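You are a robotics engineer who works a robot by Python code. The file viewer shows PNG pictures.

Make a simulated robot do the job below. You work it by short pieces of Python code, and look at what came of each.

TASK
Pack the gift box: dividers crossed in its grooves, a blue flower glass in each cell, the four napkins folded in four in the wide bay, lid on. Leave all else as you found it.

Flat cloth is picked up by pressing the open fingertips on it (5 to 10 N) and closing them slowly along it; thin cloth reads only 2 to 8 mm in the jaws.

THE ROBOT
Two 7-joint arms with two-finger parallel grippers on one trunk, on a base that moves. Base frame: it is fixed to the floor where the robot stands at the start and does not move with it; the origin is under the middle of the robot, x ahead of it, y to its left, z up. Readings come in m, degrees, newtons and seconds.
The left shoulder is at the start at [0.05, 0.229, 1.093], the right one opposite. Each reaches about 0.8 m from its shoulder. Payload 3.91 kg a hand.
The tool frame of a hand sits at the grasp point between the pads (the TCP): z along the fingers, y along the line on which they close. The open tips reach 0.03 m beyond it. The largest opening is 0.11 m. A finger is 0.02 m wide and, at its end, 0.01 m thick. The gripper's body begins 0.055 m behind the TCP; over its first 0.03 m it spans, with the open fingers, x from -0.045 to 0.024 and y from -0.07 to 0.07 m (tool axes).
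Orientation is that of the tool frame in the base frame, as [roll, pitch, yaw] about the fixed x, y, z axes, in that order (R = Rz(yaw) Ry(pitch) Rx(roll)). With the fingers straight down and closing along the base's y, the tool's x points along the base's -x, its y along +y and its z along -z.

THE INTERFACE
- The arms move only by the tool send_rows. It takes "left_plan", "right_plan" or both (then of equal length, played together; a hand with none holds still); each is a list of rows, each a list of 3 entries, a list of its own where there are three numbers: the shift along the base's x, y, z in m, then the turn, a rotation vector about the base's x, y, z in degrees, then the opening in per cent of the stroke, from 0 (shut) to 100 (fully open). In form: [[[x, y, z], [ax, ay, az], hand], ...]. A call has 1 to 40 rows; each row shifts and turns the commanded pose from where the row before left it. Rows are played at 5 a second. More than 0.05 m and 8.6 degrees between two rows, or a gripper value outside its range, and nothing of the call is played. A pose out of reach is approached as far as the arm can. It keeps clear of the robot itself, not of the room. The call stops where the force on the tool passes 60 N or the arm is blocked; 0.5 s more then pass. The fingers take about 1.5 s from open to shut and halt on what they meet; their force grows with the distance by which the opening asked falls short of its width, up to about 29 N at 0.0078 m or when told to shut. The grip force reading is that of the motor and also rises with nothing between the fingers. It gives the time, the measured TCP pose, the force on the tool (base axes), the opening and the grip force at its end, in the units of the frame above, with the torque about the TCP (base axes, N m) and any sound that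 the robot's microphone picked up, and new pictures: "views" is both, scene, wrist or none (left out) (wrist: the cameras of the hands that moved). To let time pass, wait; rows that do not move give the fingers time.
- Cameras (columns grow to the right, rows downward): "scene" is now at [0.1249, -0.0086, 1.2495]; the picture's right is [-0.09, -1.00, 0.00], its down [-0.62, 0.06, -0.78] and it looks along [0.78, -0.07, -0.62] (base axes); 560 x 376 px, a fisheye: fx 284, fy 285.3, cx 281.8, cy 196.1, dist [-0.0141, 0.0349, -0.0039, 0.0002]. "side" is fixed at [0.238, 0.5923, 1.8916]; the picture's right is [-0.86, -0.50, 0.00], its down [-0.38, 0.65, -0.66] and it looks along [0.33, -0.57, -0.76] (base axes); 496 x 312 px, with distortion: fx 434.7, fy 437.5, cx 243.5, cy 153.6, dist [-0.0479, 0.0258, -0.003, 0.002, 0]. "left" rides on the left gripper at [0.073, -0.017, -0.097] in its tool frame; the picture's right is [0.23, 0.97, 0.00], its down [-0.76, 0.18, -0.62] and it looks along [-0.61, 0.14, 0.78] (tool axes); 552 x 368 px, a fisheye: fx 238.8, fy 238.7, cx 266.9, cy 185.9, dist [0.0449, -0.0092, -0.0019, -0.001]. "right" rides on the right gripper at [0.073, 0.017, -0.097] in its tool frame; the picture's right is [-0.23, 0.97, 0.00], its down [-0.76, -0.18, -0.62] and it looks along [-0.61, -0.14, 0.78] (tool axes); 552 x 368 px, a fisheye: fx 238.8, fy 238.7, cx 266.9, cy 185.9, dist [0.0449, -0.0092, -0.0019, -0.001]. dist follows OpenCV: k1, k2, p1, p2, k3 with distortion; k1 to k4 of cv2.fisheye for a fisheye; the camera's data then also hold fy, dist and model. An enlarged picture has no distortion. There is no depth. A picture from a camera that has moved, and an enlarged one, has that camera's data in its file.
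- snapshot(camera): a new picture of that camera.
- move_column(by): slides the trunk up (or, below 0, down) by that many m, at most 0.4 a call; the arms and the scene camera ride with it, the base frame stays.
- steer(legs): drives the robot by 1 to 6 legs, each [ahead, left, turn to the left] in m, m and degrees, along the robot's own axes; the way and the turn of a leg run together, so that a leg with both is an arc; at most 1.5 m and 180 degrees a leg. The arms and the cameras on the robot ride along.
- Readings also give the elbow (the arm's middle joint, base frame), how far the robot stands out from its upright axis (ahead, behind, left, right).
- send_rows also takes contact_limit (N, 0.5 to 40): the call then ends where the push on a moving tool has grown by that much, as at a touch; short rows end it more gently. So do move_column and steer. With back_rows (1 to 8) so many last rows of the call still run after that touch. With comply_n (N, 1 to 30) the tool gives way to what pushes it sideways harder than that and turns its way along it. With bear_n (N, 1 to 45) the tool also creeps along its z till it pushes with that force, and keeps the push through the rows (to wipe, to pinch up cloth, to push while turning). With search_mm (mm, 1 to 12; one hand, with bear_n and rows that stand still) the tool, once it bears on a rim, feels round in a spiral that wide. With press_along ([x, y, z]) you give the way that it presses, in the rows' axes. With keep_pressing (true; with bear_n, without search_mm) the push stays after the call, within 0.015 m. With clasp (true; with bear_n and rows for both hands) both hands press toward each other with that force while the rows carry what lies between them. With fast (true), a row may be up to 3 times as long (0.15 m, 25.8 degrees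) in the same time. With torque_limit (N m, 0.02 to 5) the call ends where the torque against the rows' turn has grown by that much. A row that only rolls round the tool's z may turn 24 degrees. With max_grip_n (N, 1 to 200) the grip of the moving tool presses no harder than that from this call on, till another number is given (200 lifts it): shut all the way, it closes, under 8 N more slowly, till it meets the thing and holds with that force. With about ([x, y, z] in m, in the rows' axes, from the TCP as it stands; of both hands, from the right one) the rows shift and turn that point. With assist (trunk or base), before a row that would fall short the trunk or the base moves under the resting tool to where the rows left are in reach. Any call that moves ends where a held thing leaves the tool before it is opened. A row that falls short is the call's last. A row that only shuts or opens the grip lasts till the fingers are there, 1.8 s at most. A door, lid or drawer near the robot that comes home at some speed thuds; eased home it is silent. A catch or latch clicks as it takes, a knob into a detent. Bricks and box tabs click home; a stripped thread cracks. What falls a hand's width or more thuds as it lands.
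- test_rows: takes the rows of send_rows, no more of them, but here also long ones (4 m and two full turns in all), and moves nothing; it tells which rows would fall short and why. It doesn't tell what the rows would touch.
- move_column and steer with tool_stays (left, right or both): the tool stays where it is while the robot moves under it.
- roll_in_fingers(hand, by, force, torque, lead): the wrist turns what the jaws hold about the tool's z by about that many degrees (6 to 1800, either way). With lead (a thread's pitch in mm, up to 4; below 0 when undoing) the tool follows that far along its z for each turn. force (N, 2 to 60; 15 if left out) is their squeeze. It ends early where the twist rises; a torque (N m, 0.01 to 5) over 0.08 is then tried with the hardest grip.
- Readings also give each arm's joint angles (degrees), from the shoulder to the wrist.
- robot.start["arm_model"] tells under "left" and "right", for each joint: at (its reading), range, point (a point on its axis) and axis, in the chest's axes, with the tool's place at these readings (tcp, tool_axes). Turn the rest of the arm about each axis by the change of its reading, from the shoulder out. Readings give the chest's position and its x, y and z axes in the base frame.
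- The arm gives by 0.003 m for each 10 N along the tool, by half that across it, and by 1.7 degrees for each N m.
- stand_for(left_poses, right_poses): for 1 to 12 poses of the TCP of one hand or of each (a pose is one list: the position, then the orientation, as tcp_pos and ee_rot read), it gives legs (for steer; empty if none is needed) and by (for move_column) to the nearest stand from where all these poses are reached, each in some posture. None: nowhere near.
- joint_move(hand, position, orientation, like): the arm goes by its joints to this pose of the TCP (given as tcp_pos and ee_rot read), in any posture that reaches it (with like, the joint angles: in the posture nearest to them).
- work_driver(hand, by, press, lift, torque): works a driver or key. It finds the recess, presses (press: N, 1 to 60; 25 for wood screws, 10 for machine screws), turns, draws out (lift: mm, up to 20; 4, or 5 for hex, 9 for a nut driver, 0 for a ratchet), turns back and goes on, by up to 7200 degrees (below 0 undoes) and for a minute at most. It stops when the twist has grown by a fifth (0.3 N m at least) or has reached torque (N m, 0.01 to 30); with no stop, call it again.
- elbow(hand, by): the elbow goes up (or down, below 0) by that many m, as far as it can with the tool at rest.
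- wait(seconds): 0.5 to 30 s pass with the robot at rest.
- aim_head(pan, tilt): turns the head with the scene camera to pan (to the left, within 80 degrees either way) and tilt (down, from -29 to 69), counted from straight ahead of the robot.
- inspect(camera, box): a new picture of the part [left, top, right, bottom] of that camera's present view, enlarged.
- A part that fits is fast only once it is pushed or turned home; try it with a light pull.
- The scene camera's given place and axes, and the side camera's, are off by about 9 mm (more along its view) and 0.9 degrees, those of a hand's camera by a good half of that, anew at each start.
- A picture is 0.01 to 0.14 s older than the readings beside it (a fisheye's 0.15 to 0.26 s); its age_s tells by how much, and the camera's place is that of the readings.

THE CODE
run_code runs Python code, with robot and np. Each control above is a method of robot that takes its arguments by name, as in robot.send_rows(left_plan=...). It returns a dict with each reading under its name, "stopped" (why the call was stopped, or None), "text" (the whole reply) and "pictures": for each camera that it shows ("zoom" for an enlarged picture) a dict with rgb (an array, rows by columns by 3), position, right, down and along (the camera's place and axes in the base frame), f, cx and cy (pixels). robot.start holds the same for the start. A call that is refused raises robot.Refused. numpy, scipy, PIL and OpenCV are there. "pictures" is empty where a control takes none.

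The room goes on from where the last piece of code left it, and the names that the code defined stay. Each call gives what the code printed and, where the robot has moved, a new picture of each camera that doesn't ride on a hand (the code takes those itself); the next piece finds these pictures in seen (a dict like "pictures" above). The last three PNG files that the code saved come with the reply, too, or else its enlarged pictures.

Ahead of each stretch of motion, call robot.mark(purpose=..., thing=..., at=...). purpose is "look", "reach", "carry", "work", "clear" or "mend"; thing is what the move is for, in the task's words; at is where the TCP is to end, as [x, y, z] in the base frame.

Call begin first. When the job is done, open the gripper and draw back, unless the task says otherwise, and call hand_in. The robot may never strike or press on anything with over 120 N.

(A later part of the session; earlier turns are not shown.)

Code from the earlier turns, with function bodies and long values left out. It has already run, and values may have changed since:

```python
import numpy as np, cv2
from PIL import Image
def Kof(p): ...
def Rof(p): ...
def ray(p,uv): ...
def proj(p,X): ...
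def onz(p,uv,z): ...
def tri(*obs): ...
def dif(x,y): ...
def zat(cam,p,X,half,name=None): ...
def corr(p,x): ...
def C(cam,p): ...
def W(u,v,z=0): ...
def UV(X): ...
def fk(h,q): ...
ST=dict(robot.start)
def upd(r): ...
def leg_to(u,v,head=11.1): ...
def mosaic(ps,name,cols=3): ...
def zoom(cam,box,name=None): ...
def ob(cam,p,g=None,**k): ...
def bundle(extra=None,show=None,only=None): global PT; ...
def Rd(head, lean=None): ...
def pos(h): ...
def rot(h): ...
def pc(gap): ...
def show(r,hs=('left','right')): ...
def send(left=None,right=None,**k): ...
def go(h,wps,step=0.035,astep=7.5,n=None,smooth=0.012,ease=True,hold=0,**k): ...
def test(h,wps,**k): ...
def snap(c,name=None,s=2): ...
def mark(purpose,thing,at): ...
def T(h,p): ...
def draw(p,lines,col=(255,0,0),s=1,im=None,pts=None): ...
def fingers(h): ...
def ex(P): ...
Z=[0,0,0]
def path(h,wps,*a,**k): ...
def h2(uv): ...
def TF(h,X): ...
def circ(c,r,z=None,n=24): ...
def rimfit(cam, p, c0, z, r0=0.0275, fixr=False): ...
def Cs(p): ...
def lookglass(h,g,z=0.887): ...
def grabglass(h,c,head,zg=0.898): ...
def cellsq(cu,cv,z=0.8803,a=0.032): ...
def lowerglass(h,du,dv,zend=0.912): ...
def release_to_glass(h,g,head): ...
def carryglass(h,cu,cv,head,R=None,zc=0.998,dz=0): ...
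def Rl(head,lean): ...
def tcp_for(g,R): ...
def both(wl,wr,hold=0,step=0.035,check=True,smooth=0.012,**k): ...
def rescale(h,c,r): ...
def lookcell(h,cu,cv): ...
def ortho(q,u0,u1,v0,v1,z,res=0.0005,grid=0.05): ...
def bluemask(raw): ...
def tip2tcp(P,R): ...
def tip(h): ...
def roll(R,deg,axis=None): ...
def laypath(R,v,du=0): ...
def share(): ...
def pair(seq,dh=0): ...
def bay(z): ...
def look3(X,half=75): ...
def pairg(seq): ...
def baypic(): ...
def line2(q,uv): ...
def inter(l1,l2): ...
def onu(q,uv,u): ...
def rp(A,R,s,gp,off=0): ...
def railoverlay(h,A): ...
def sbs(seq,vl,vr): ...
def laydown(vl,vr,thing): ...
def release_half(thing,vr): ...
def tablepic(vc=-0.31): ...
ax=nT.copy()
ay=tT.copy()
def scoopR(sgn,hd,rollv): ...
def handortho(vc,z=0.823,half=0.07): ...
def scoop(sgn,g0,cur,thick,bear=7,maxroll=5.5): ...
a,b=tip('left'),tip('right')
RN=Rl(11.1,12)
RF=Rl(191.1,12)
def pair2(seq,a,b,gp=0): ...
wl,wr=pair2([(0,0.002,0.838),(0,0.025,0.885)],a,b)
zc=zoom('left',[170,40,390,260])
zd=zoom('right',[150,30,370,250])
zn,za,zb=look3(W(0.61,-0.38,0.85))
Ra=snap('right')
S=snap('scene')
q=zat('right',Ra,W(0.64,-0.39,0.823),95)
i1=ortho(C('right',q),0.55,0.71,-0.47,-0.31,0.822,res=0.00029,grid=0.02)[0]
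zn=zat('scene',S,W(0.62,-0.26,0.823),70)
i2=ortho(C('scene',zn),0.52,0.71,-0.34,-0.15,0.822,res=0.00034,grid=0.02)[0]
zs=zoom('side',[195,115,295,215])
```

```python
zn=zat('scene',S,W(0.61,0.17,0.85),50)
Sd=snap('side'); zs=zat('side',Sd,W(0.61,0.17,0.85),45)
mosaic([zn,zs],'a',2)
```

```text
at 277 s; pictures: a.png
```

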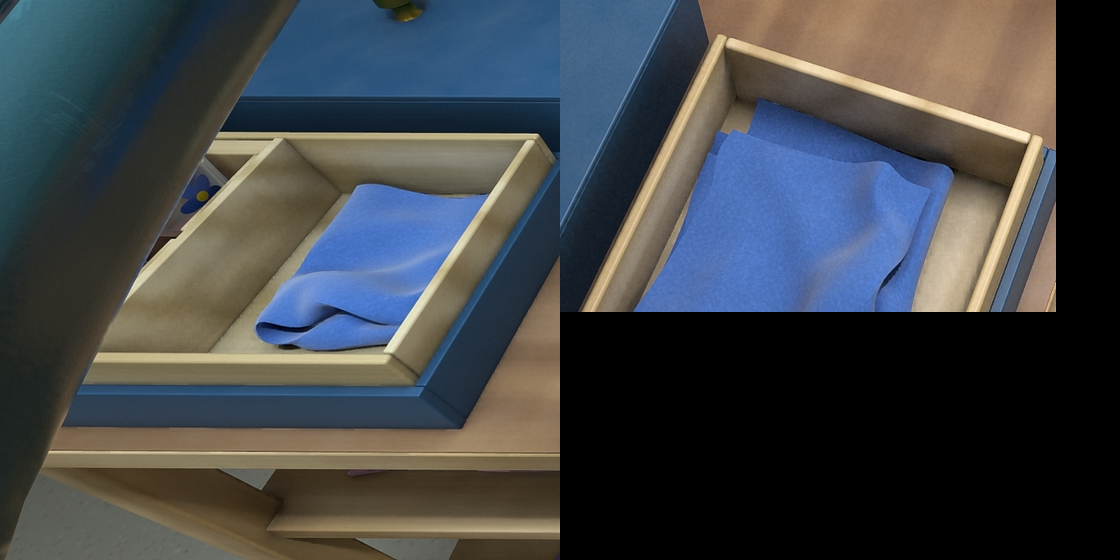

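```python
a1=a+np.array([0,0.001,0]); b1=b+np.array([0,0.005,0])
mark('mend','cream napkin',tip2tcp(W(a1[0],a1[1]-0.016,0.831),RN))
wl,wr=pair2([(0,0.010,0.862),(0,0.001,0.842),(0,0,0.830)],a1,b1)
Rn,Rf=scoopR(1,11.1,2.4)
wl+=[(tip2tcp(W(a1[0],a1[1]-0.016,0.832),Rn),Rn,pc(0.034))]
wr+=[(tip2tcp(W(b1[0],b1[1]-0.016,0.833),Rf),Rf,pc(0.034))]
both(wl,wr,step=0.012,hold=3,smooth=0.003,max_grip_n=200)
qs=handortho(-0.41)
```

```text
every row is in reach
t 278.8 stopped: None
left [ 0.6445 -0.3048  0.8613] [ 0.5738 -0.4232] [177.8, 12.0, -169.2] F [0.3, 0.5, 0.2] T [-0.06, 0.07, -0.02] gap 0.0337 0.1 q [106.9, -16.5, -113.0, 87.4, -83.2, 67.9, -79.1]
right [ 0.7193 -0.274   0.8622] [ 0.6531 -0.4074] [-178.0, 12.2, 11.3] F [1.7, 0.5, -0.9] T [-0.06, 0.24, 0.02] gap 0.0342 0.0 q [94.3, 32.9, -104.2, 94.5, -75.6, 82.3, 59.1]
  > left_mean force: [0.07, 0.35, 0.16]
  > right_mean force: [1.59, 0.49, -0.74]
  > left joints allow a turn about the tool's z of: [90.0, -190.0]
  > right joints allow a turn about the tool's z of: [130.0, -230.0]
at 279 s; pictures: scene, side, a.png
```

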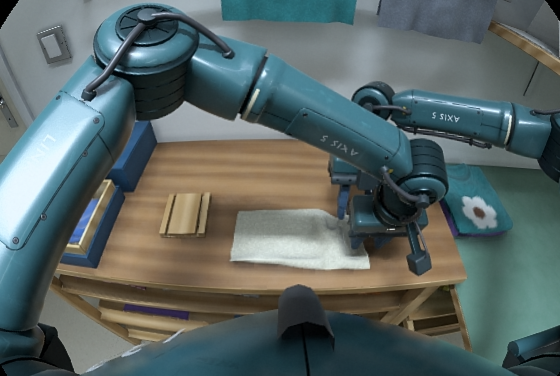

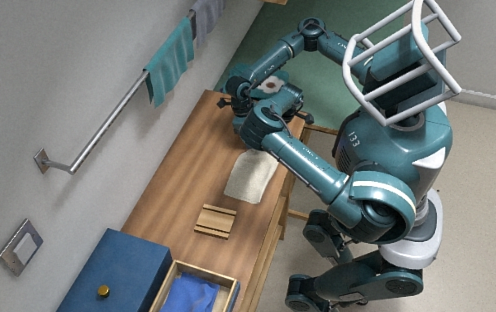

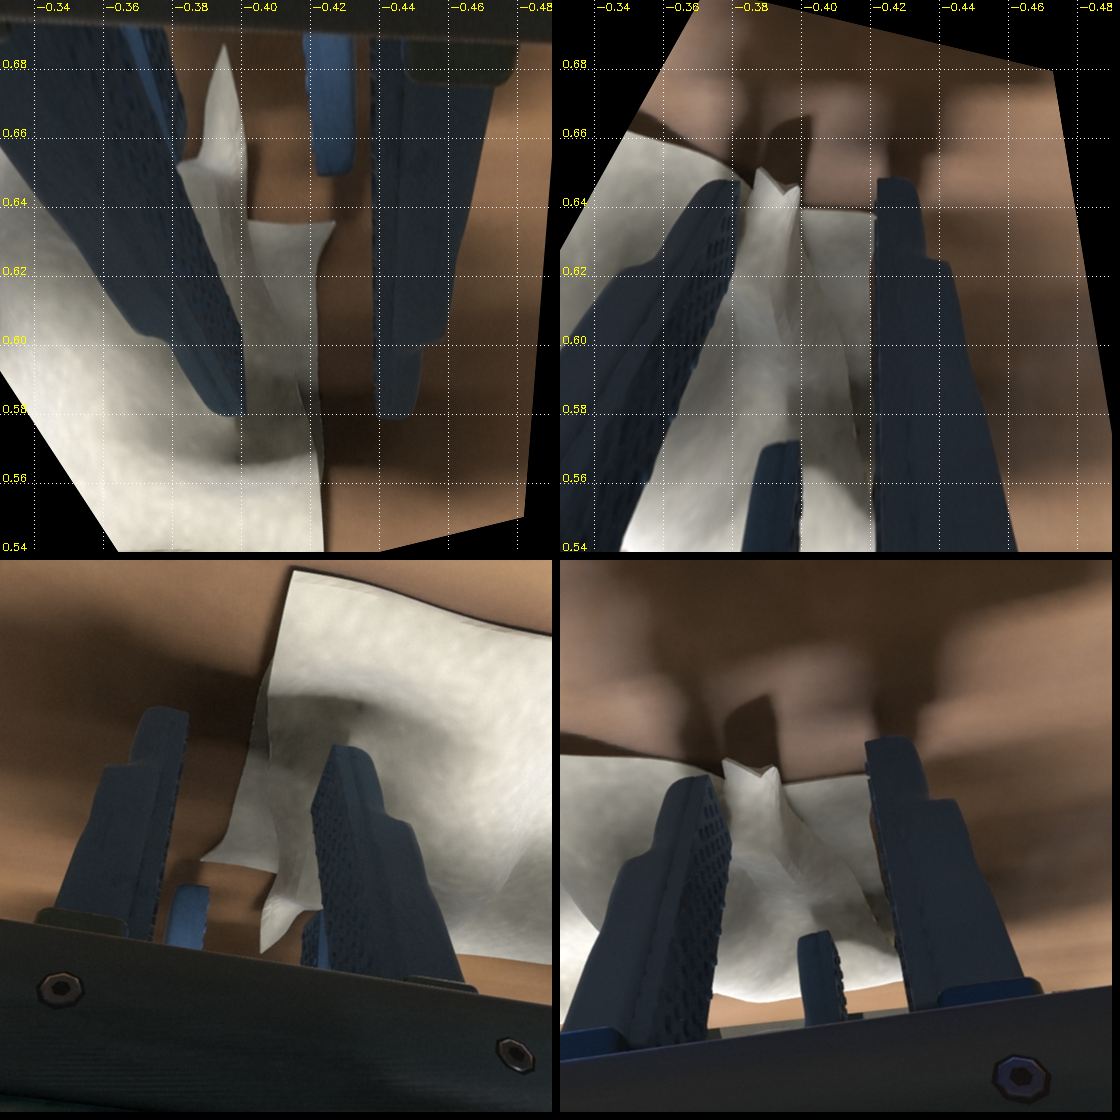

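```python
S=snap('scene'); La=snap('left'); Ra=snap('right')
zn=zat('scene',S,W(0.60,-0.31,0.823),80)
im,raw,UU,VV=ortho(C('scene',zn),0.50,0.70,-0.46,-0.16,0.823,res=0.0003,grid=0.02); Image.fromarray(im).save('a.png')
i1=ortho(C('left',La),0.50,0.70,-0.48,-0.28,0.823,res=0.00036,grid=0.02)[0]
i2=ortho(C('right',Ra),0.50,0.72,-0.44,-0.22,0.823,res=0.0004,grid=0.02)[0]
mosaic([i1,i2,La,Ra],'b',2)
```

```text
at 279 s; pictures: a.png, b.png
```

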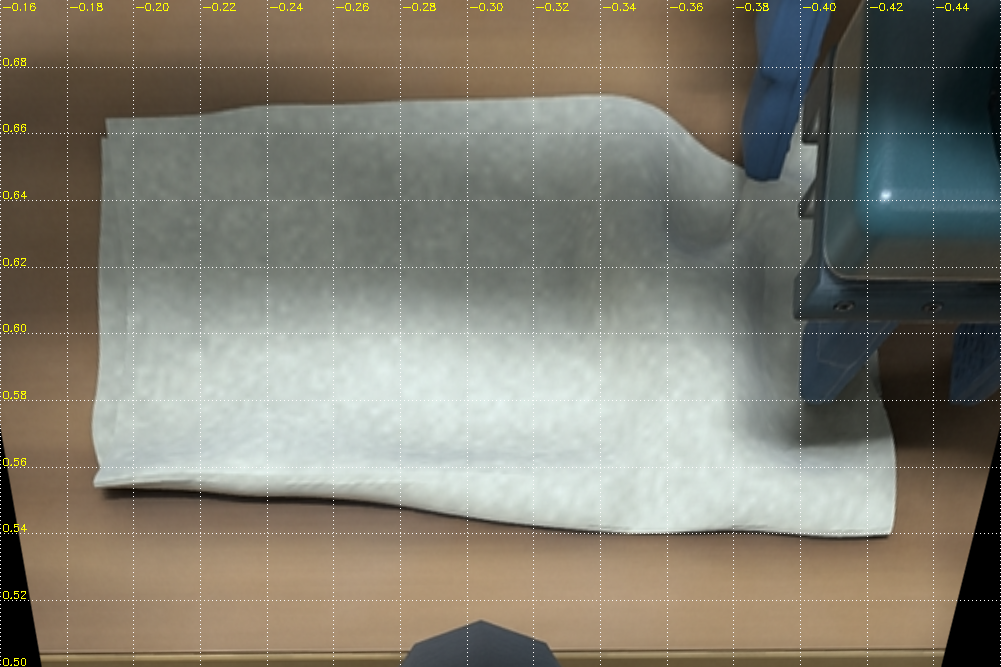

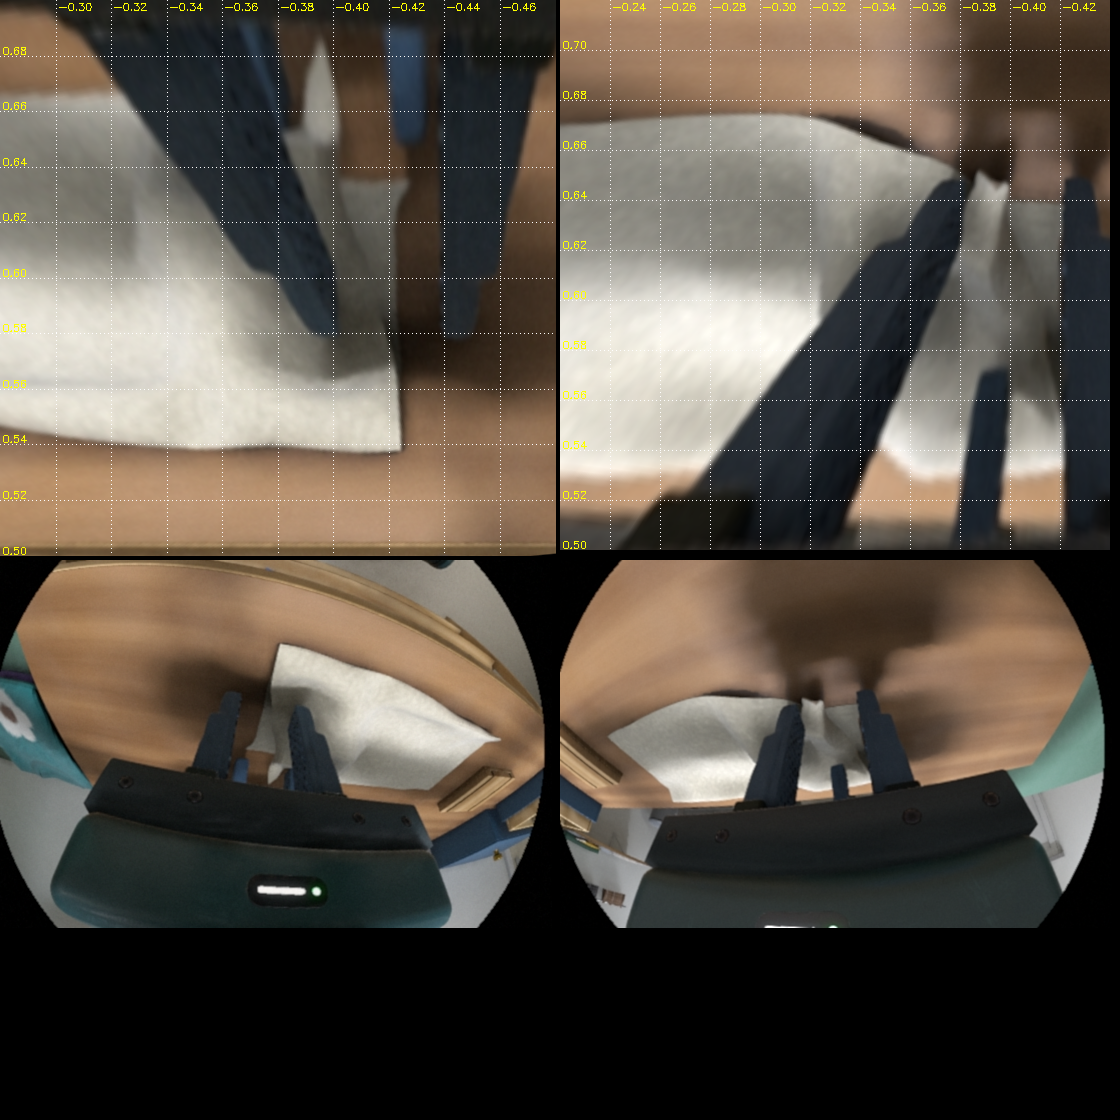

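```python
Rn,Rf=scoopR(1,11.1,2.0)
mark('mend','cream napkin',tip2tcp(W(0.558,-0.392,0.823),Rn))
wl=[(tip2tcp(W(0.558,-0.413,0.831),Rn),Rn,pc(0.042))]
wr=[(tip2tcp(W(0.624,-0.409,0.832),Rf),Rf,pc(0.042))]
both(wl,wr,step=0.010,hold=2,smooth=0.003)
T0={h:(np.array(ST[h+'_force']),np.array(ST[h+'_ft_torque'])) for h in('left','right')}
qs=handortho(-0.40)
```

```text
every row is in reach
t 280.1 stopped: None
left [ 0.621  -0.2997  0.8603] [ 0.5517 -0.4136] [178.0, 12.1, -169.2] F [0.3, 0.4, 0.3] T [-0.06, 0.05, -0.01] gap 0.0427 0.2 q [108.6, -15.9, -113.3, 93.2, -84.0, 66.6, -74.2]
right [ 0.6974 -0.2808  0.8617] [ 0.6303 -0.4098] [-177.5, 12.2, 11.9] F [1.7, 0.5, -0.6] T [-0.06, 0.22, 0.02] gap 0.0422 0.1 q [94.4, 35.6, -104.4, 100.5, -76.4, 81.1, 61.8]
  > left_mean force: [0.06, 0.41, 0.22]
  > right_mean force: [1.41, 0.48, -0.61]
  > left joints allow a turn about the tool's z of: [90.0, -200.0]
  > right joints allow a turn about the tool's z of: [110.0, -230.0]
at 280 s; pictures: scene, side, a.png
```

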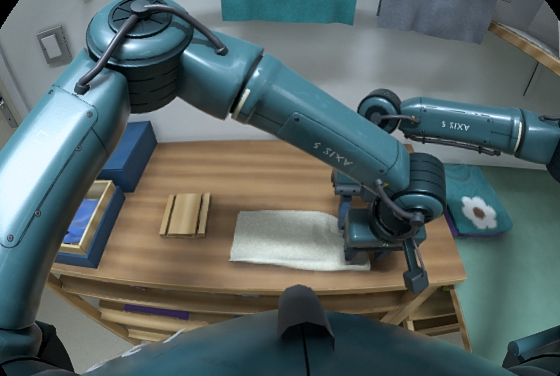

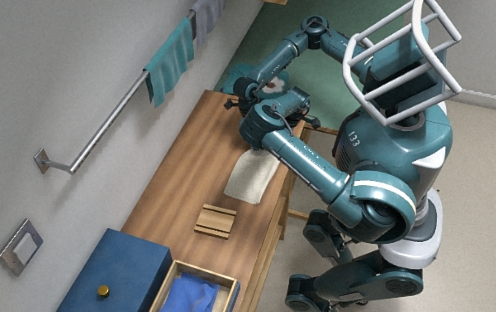

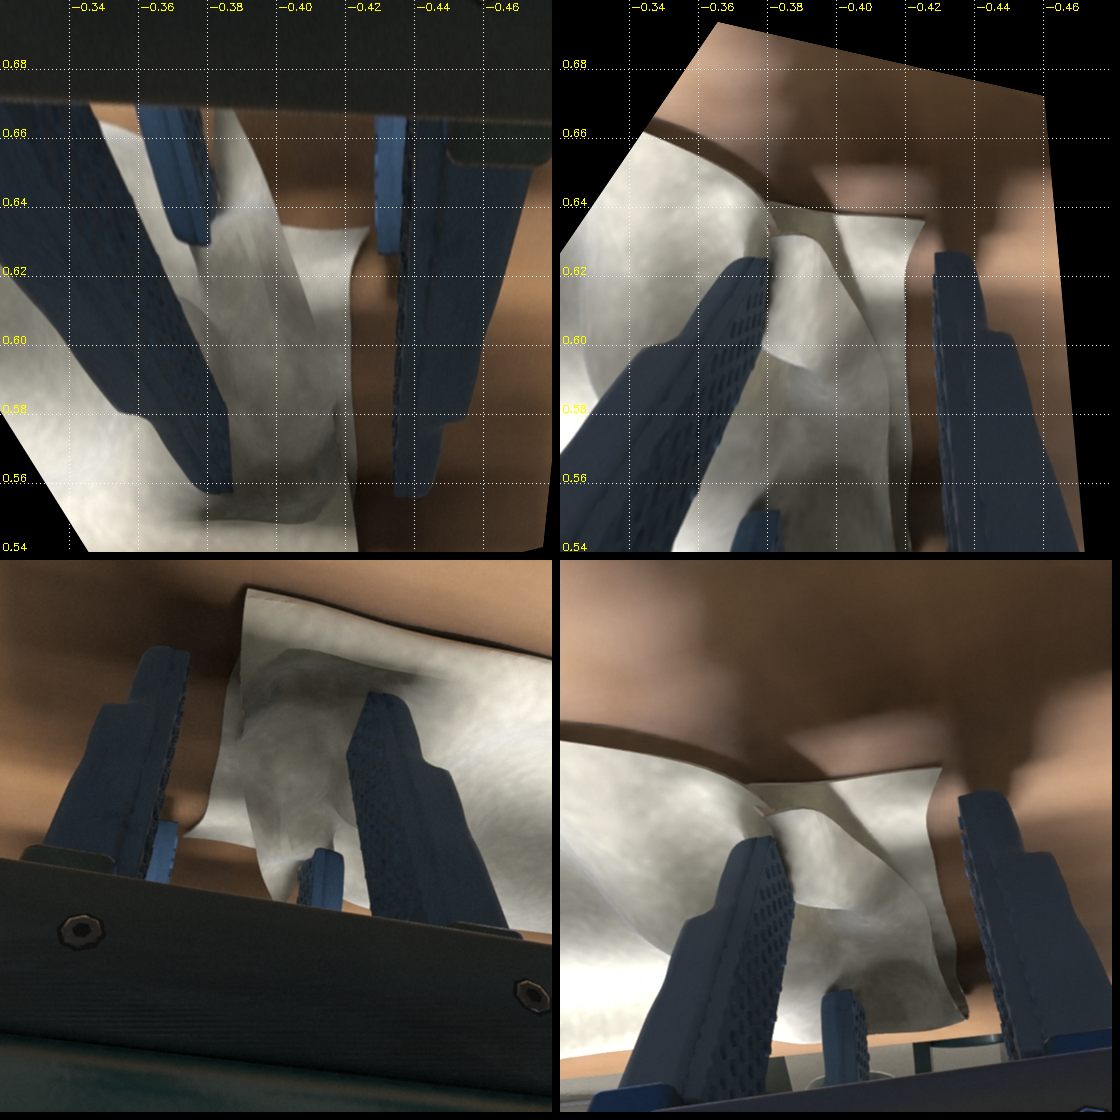

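```python
mark('reach','cream napkin',tip2tcp(W(0.558,-0.392,0.823),Rn))
rl=[[[0,0,-0.003],Z,pc(0.042)]]*2+[[Z,Z,pc(0.042)]]*3
rr=[[[0,0,-0.003],Z,pc(0.042)]]*2+[[Z,Z,pc(0.042)]]*3
send(left=rl[:2],right=rr[:2])
send(left=rl[2:],right=rr[2:],bear_n=6); share()
```

```text
t 280.9 stopped: None
left [ 0.6217 -0.3002  0.8538] [ 0.5523 -0.4143] [177.9, 12.1, -169.2] F [0.2, 0.3, 0.3] T [-0.04, 0.04, 0.0] gap 0.0427 0.0 q [107.9, -16.3, -113.9, 92.8, -84.5, 66.2, -74.0]
right [ 0.6976 -0.2804  0.8558] [ 0.6306 -0.4095] [-177.5, 12.2, 11.9] F [1.3, 0.5, -0.7] T [-0.07, 0.2, 0.03] gap 0.0422 0.1 q [93.8, 35.4, -104.7, 100.2, -77.0, 80.6, 61.7]
  > left joints allow a turn about the tool's z of: [90.0, -210.0]
  > right joints allow a turn about the tool's z of: [110.0, -230.0]
t 281.7 stopped: None
left [ 0.6214 -0.2999  0.8519] [ 0.552  -0.4139] [178.0, 12.1, -169.2] F [-1.8, 1.4, 8.0] T [-0.13, 0.09, -0.05] gap 0.0427 0.1 q [107.6, -16.3, -114.3, 92.7, -84.8, 65.9, -74.0]
right [ 0.6968 -0.2805  0.8534] [ 0.6298 -0.4094] [-177.5, 11.9, 11.9] F [2.7, -0.6, 7.5] T [-0.05, 0.1, 0.04] gap 0.0421 0.1 q [93.4, 35.5, -104.8, 100.4, -77.6, 80.1, 61.9]
  > left_mean force: [-0.19, 0.8, 2.6]
  > right_mean force: [2.04, -0.12, 2.8]
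  > left joints allow a turn about the tool's z of: [90.0, -230.0]
  > right joints allow a turn about the tool's z of: [110.0, -180.0]
left [-2.1  1.   7.7] load offset along v -0.0142 [ 0.5583 -0.4129  0.8226]
right [ 1.  -1.1  8.1] load offset along v 0.0017 [ 0.6236 -0.4082  0.8241]
at 282 s; pictures: scene, side
```

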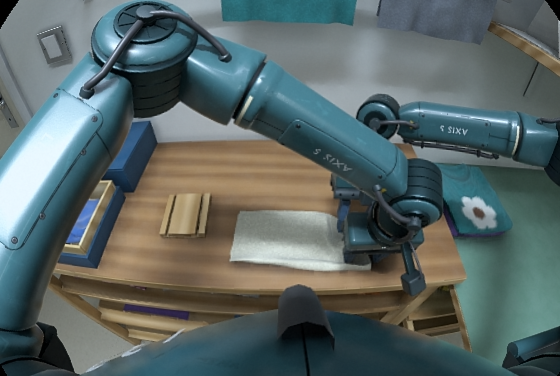

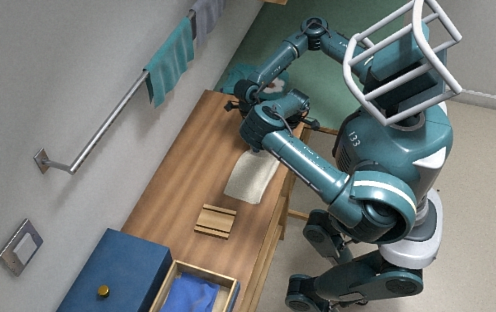

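```python
scoop(1,0.042,2.0,0.0017)
a,b=tip('left'),tip('right')
mark('work','cream napkin',tip2tcp(W(a[0],a[1]+0.02,0.87),RN))
send(left=[[Z,Z,0]]*2,right=[[Z,Z,0]]*2,max_grip_n=200)
wl,wr=pair2([(0,0.004,0.84),(0,0.02,0.87)],a,b)
both(wl,wr,step=0.014,hold=2)
zn,za,zb=look3(W(0.60,-0.38,0.85))
```

```text
t 289.5 stopped: None
left [ 0.6187 -0.2832  0.8518] [ 0.5526 -0.397 ] [174.1, 11.8, -170.1] F [-0.1, -0.9, 6.9] T [-0.05, 0.1, 0.0] gap 0.0026 29.4 q [108.2, -15.7, -114.8, 93.5, -83.3, 68.7, -75.3]
right [ 0.6925 -0.2641  0.8538] [ 0.6287 -0.3925] [-173.9, 11.7, 12.7] F [0.6, -1.1, 7.1] T [0.01, 0.14, 0.04] gap 0.0039 4.3 q [92.2, 34.9, -103.2, 100.4, -76.8, 77.9, 61.8]
  > left_mean force: [-0.15, -0.81, 6.94]
  > right_mean force: [0.72, -1.09, 7.06]
  > left joints allow a turn about the tool's z of: [90.0, -210.0]
  > right joints allow a turn about the tool's z of: [110.0, -180.0]
left [-0.4 -1.3  6.6] load offset along v 0.0053 [ 0.5588 -0.3941  0.8226]
right [-1.1 -1.6  7.7] load offset along v 0.0091 [ 0.6226 -0.3895  0.8246]
t 290.0 stopped: None
left [ 0.6187 -0.2832  0.8518] [ 0.5526 -0.397 ] [174.1, 11.8, -170.1] F [-0.1, -0.8, 7.0] T [-0.06, 0.1, 0.0] gap 0.0026 28.7 q [108.2, -15.7, -114.8, 93.5, -83.3, 68.7, -75.3]
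right [ 0.6925 -0.2641  0.8538] [ 0.6287 -0.3925] [-173.9, 11.7, 12.7] F [0.8, -1.1, 7.0] T [0.01, 0.16, 0.03] gap 0.0039 4.3 q [92.2, 34.9, -103.2, 100.4, -76.8, 77.9, 61.8]
  > left_mean force: [-0.17, -0.85, 6.93]
  > right_mean force: [0.7, -1.08, 7.08]
  > left joints allow a turn about the tool's z of: [90.0, -210.0]
  > right joints allow a turn about the tool's z of: [110.0, -180.0]
every row is in reach
t 291.7 stopped: None
left [ 0.614  -0.2601  0.897 ] [ 0.5524 -0.3734] [179.9, 11.9, -168.9] F [0.3, 0.4, 0.1] T [-0.03, 0.05, -0.02] gap 0.0025 28.8 q [113.2, -6.1, -110.4, 103.6, -83.5, 66.7, -73.9]
right [ 0.6879 -0.2413  0.8975] [ 0.6286 -0.3692] [179.7, 12.3, 11.0] F [1.3, 0.7, -0.8] T [-0.09, 0.17, 0.03] gap 0.0023 29.5 q [97.4, 28.1, -101.7, 98.0, -73.2, 85.9, 67.8]
  > left_mean force: [0.29, 0.47, 0.07]
  > right_mean force: [1.33, 0.52, -0.66]
  > left joints allow a turn about the tool's z of: [90.0, -250.0]
  > right joints allow a turn about the tool's z of: [130.0, -240.0]
at 292 s; pictures: scene, side, a.png
```

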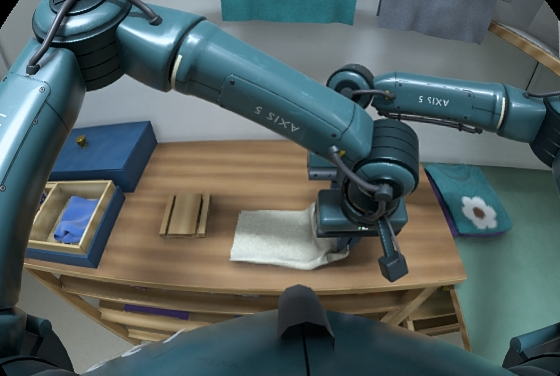

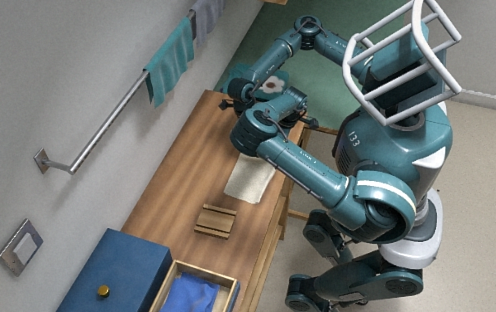

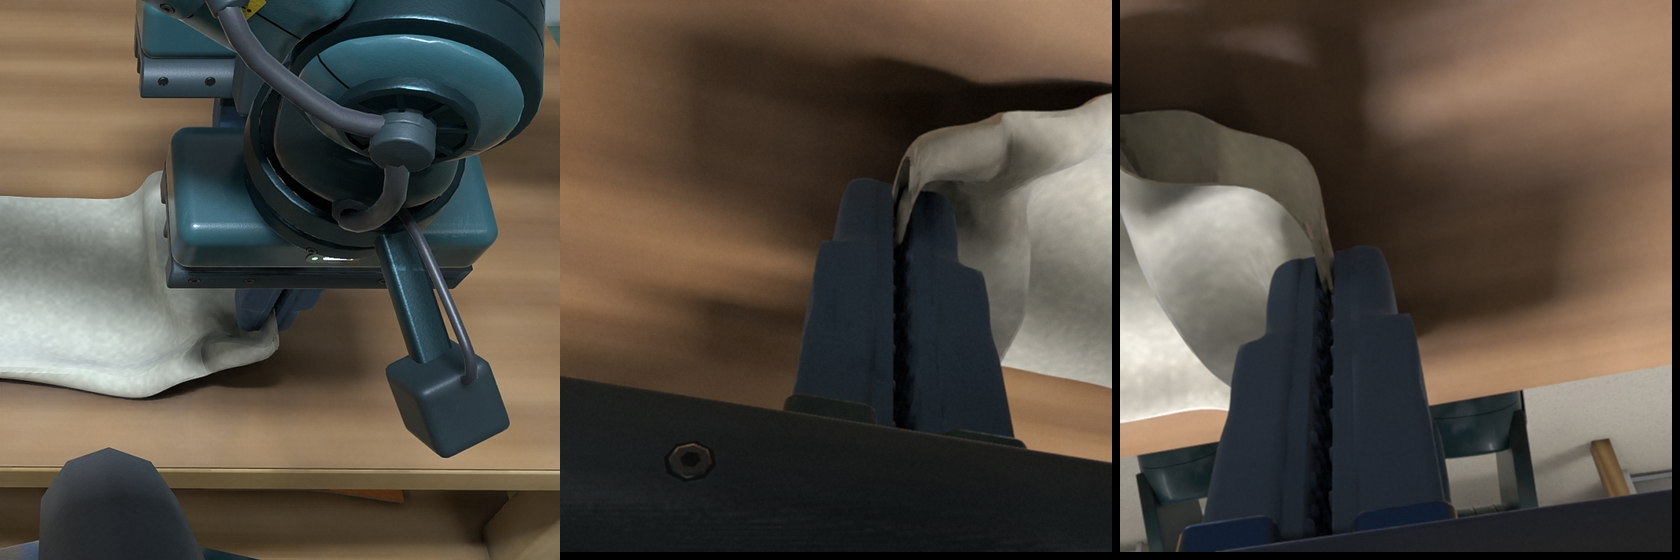

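```python
def pairuv(seq,rollv=0,sgn=1):
    # seq of (un,uf,v,z,gap)
    Rn,Rf=scoopR(sgn,11.1,rollv)
    return [(tip2tcp(W(un,v,z),Rn),Rn,pc(g)) for un,uf,v,z,g in seq],[(tip2tcp(W(uf,v+0.003,z+0.0012),Rf),Rf,pc(g)) for un,uf,v,z,g in seq]
mark('work','cream napkin',tip2tcp(W(0.573,-0.228,0.834),RN))
wl,wr=pairuv([(0.561,0.625,-0.345,0.892,0),(0.565,0.629,-0.308,0.902,0),(0.569,0.633,-0.270,0.890,0),(0.572,0.636,-0.241,0.863,0),(0.573,0.637,-0.228,0.836,0)])
both(wl,wr,step=0.018,hold=2)
zn=tablepic(-0.26)
```

```text
every row is in reach
t 294.7 stopped: None
left [ 0.6003 -0.1147  0.8655] [ 0.567  -0.2281] [180.0, 11.9, -168.9] F [0.5, 0.1, 1.3] T [-0.07, 0.02, -0.01] gap 0.0025 29.1 q [113.6, 18.3, -121.5, 123.9, -96.4, 60.7, -76.1]
right [ 0.6745 -0.0967  0.8657] [ 0.6433 -0.2247] [-179.8, 11.8, 11.0] F [1.4, 0.2, -0.4] T [-0.02, 0.2, 0.02] gap 0.0023 29.5 q [92.1, 2.1, -101.1, 74.8, -73.7, 83.4, 70.8]
  > left_mean force: [0.64, 0.05, 1.2]
  > right_mean force: [1.45, 0.36, -0.74]
  > left joints allow a turn about the tool's z of: [90.0, -250.0]
  > right joints allow a turn about the tool's z of: [120.0, -240.0]
at 295 s; pictures: scene, side, a.png, b.png
```

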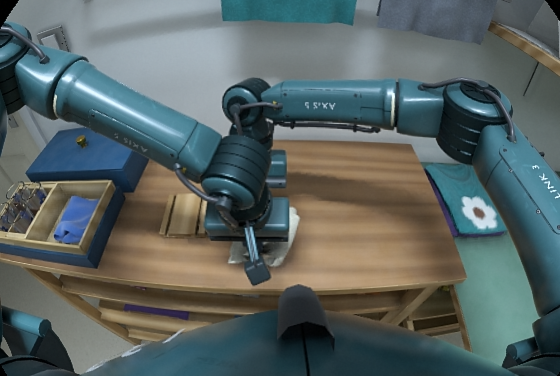

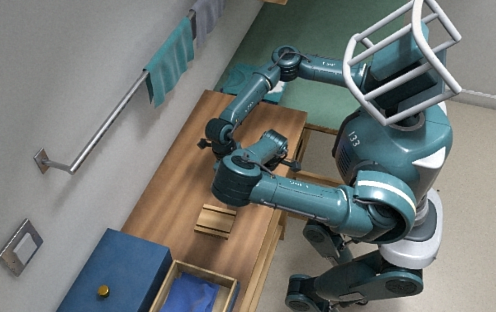

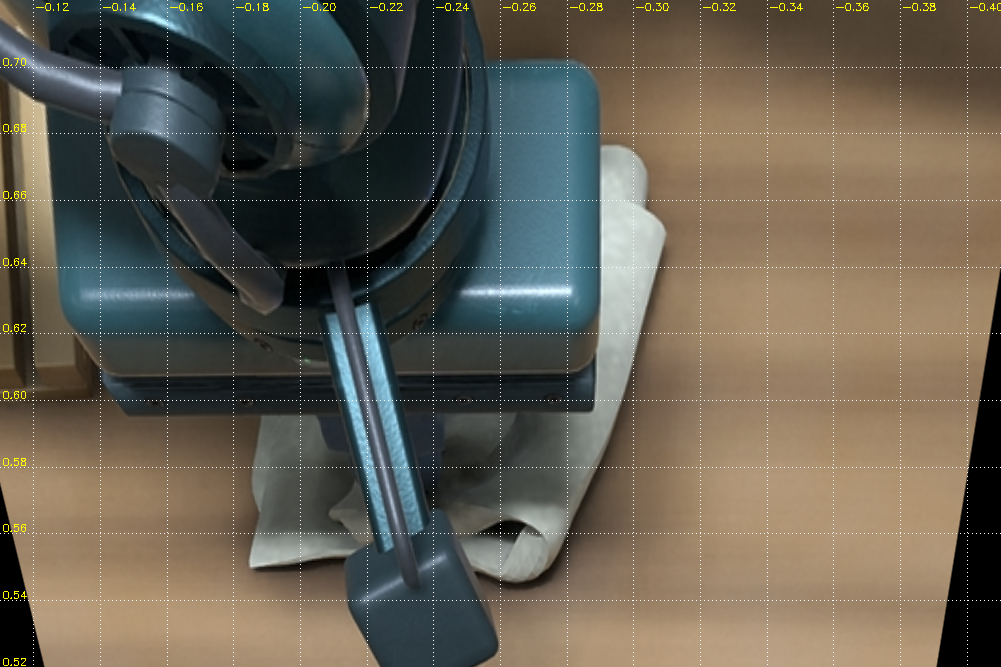

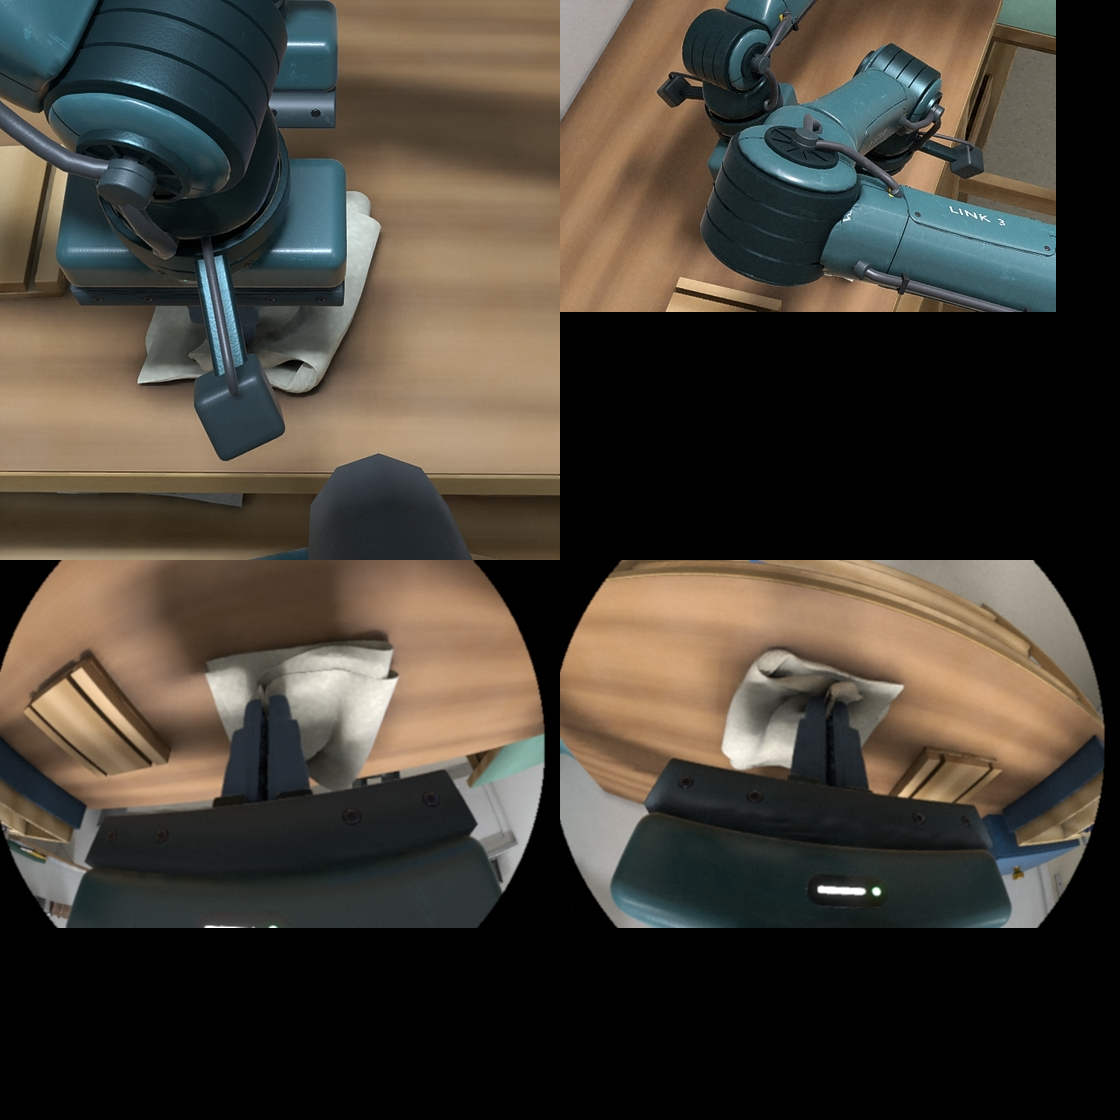

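```python
qs=handortho(-0.23)
```

```text
at 295 s; pictures: a.png
```

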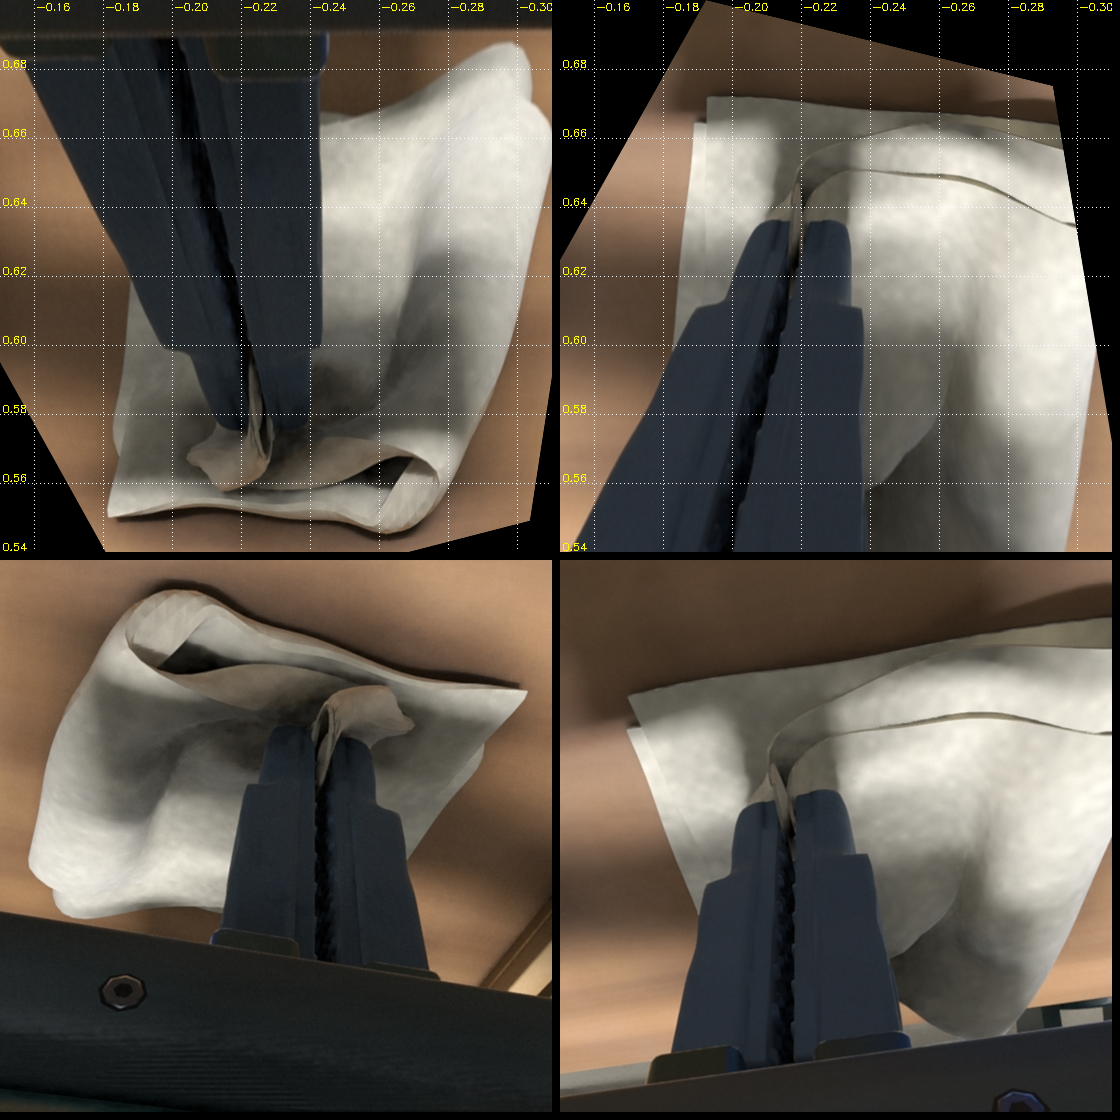

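```python
mark('reach','cream napkin',tip2tcp(W(0.574,-0.20,0.83),RN))
Rn,Rf=scoopR(1,11.1,2.0)
wl=[(tip2tcp(W(0.574,-0.221,0.830),RN),RN,0),(tip2tcp(W(0.574,-0.221+0.021,0.832),Rn),Rn,pc(0.046))]
wr=[(tip2tcp(W(0.639,-0.222,0.831),RF),RF,0),(tip2tcp(W(0.639,-0.222+0.021,0.833),Rf),Rf,pc(0.046))]
both(wl,wr,step=0.006,hold=3,smooth=0.001)
T0={h:(np.array(ST[h+'_force']),np.array(ST[h+'_ft_torque'])) for h in('left','right')}
qs=handortho(-0.22)
```

```text
every row is in reach
t 296.6 stopped: None
left [ 0.5961 -0.0883  0.8609] [ 0.5679 -0.2014] [178.2, 12.2, -169.3] F [0.3, 0.2, 0.2] T [-0.05, 0.04, -0.01] gap 0.0462 0.1 q [114.2, 21.7, -124.0, 126.1, -98.3, 61.4, -77.4]
right [ 0.6725 -0.0738  0.8628] [ 0.6457 -0.2019] [-178.1, 11.9, 11.4] F [1.3, 0.0, -1.1] T [-0.01, 0.17, 0.01] gap 0.0465 0.1 q [91.0, -1.2, -100.4, 70.5, -73.6, 82.6, 69.7]
  > left_mean force: [0.19, 0.29, 0.15]
  > right_mean force: [1.25, 0.2, -1.07]
  > left joints allow a turn about the tool's z of: [90.0, -250.0]
  > right joints allow a turn about the tool's z of: [130.0, -240.0]
at 297 s; pictures: scene, side, a.png
```

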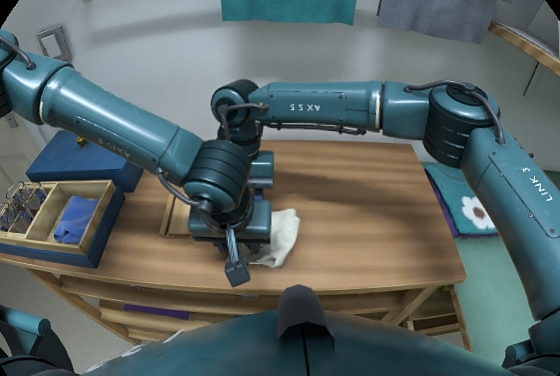

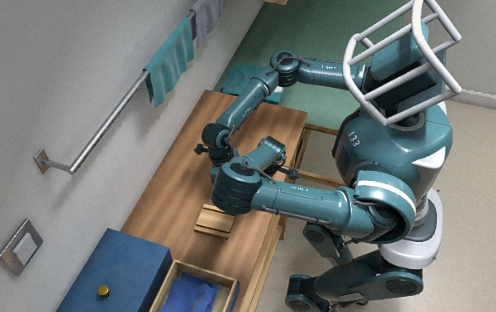

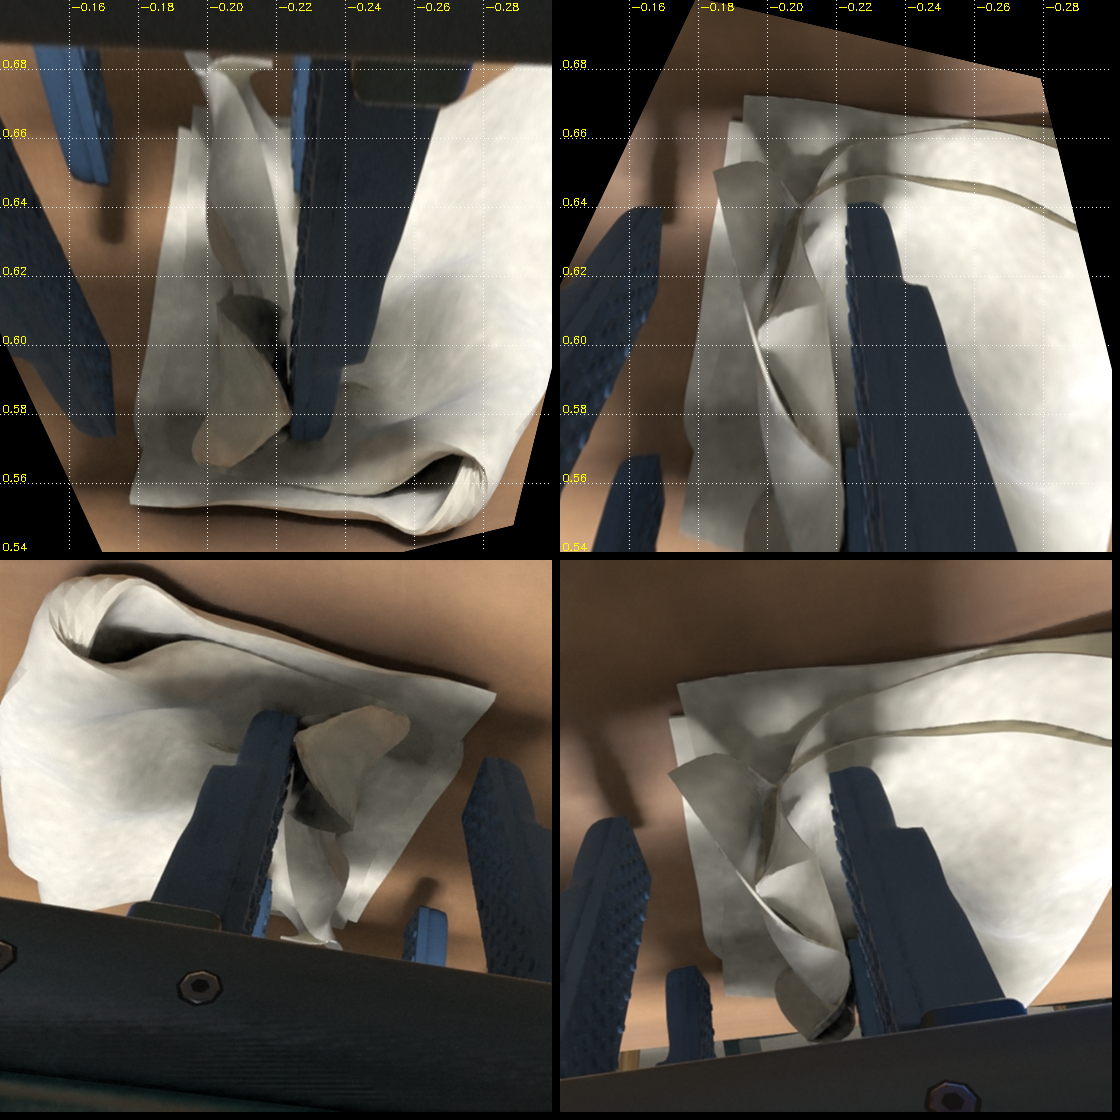

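```python
Rn,Rf=scoopR(-1,11.1,3.0)
mark('reach','cream napkin',tip2tcp(W(0.574,-0.22,0.824),Rn))
wl=[(tip2tcp(W(0.574,-0.196,0.8255),Rn),Rn,pc(0.046))]
wr=[(tip2tcp(W(0.639,-0.200,0.8270),Rf),Rf,pc(0.046))]
both(wl,wr,step=0.004,hold=0,smooth=0.001)
send(left=[[Z,Z,pc(0.046)]]*3,right=[[Z,Z,pc(0.046)]]*3,bear_n=6); share()
```

```text
every row is in reach
t 297.7 stopped: None
left [ 0.5945 -0.0812  0.8548] [ 0.5677 -0.1941] [-177.0, 12.2, -168.2] F [0.0, 0.4, 0.2] T [-0.07, 0.0, -0.02] gap 0.0462 0.1 q [113.0, 26.5, -125.2, 128.2, -102.4, 57.5, -77.5]
right [ 0.6712 -0.0709  0.8563] [ 0.645  -0.1988] [176.9, 11.9, 10.4] F [1.1, 0.4, -0.7] T [-0.07, 0.15, 0.01] gap 0.0465 0.2 q [91.0, -5.2, -102.3, 66.2, -73.7, 86.0, 70.0]
  > left joints allow a turn about the tool's z of: [100.0, -260.0]
  > right joints allow a turn about the tool's z of: [120.0, -240.0]
t 298.5 stopped: None
left [ 0.5951 -0.0813  0.853 ] [ 0.5683 -0.1943] [-177.0, 12.4, -168.2] F [-0.3, 1.6, 8.3] T [0.06, 0.06, -0.04] gap 0.0463 0.5 q [112.6, 26.4, -125.4, 127.9, -102.9, 57.4, -77.3]
right [ 0.6706 -0.071   0.8538] [ 0.6444 -0.1988] [176.9, 11.7, 10.4] F [3.3, 0.2, 6.9] T [-0.05, 0.1, 0.03] gap 0.0464 0.1 q [90.8, -5.2, -102.5, 66.4, -74.0, 85.6, 70.2]
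  > left_mean force: [-0.2, 0.7, 2.84]
  > right_mean force: [2.1, 0.32, 2.84]
  > left joints allow a turn about the tool's z of: [100.0, -160.0]
  > right joints allow a turn about the tool's z of: [120.0, -240.0]
left [-0.6  1.4  8.1] load offset along v 0.0099 [ 0.5748 -0.1958  0.8237]
right [2.  0.2 8. ] load offset along v -0.0044 [ 0.6383 -0.2003  0.8245]
at 299 s; pictures: scene, side
```

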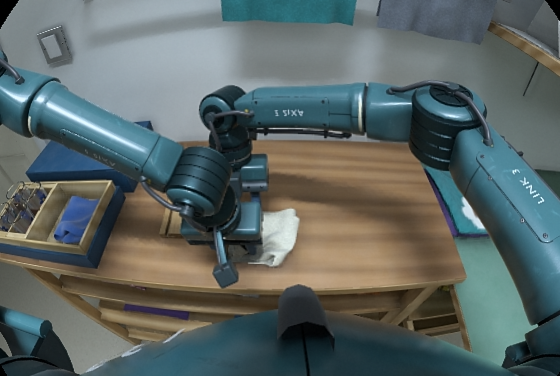

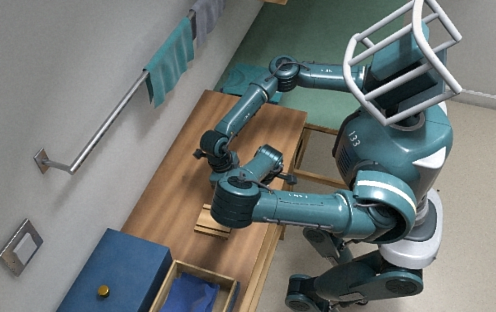

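```python
scoop(-1,0.046,3.0,0.0030,maxroll=7.5)
a,b=tip('left'),tip('right')
mark('carry','cream napkin',tip2tcp(W(a[0],a[1]-0.01,0.88),RN))
wl,wr=pair2([(0,-0.001,0.834),(0,-0.004,0.85),(0,-0.012,0.875)],a,b)
both(wl,wr,step=0.010,hold=2,max_grip_n=200)
zn,za,zb=look3(W(0.605,-0.225,0.85))
```

```text
t 306.4 stopped: None
left [ 0.599  -0.1001  0.8531] [ 0.5685 -0.2135] [-172.4, 12.2, -167.3] F [0.1, 1.6, 7.2] T [-0.1, 0.02, -0.02] gap 0.0085 20.9 q [110.8, 26.4, -123.5, 127.4, -104.5, 54.8, -75.8]
right [ 0.673  -0.0888  0.8557] [ 0.6433 -0.2167] [172.3, 12.0, 9.6] F [-0.3, 1.2, 5.9] T [-0.06, 0.15, -0.02] gap 0.0065 7.8 q [91.8, -4.8, -103.9, 67.1, -73.7, 88.9, 70.7]
  > left_mean force: [0.23, 1.55, 6.76]
  > right_mean force: [-0.38, 1.7, 6.93]
  > left joints allow a turn about the tool's z of: [100.0, -260.0]
  > right joints allow a turn about the tool's z of: [120.0, -240.0]
left [-0.2  1.4  7. ] load offset along v -0.0096 [ 0.5749 -0.2173  0.824 ]
right [-1.6  1.2  7. ] load offset along v -0.0099 [ 0.637  -0.2206  0.8266]
every row is in reach
t 308.2 stopped: None
left [ 0.6023 -0.116   0.9014] [ 0.5687 -0.2298] [-179.9, 11.9, -168.8] F [0.3, 0.4, -0.2] T [-0.06, 0.04, -0.01] gap 0.008 19.1 q [116.6, 20.4, -117.0, 124.0, -90.4, 64.3, -79.7]
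right [ 0.6771 -0.1058  0.9017] [ 0.6441 -0.2342] [179.9, 12.1, 11.2] F [1.4, 0.1, -0.6] T [-0.02, 0.2, 0.0] gap 0.0024 28.9 q [95.4, 4.0, -98.8, 76.5, -71.3, 87.1, 70.8]
  > left_mean force: [0.09, 0.58, -0.04]
  > right_mean force: [1.06, 0.04, -0.46]
  > left joints allow a turn about the tool's z of: [90.0, -160.0]
  > right joints allow a turn about the tool's z of: [130.0, -240.0]
at 308 s; pictures: scene, side, a.png
```

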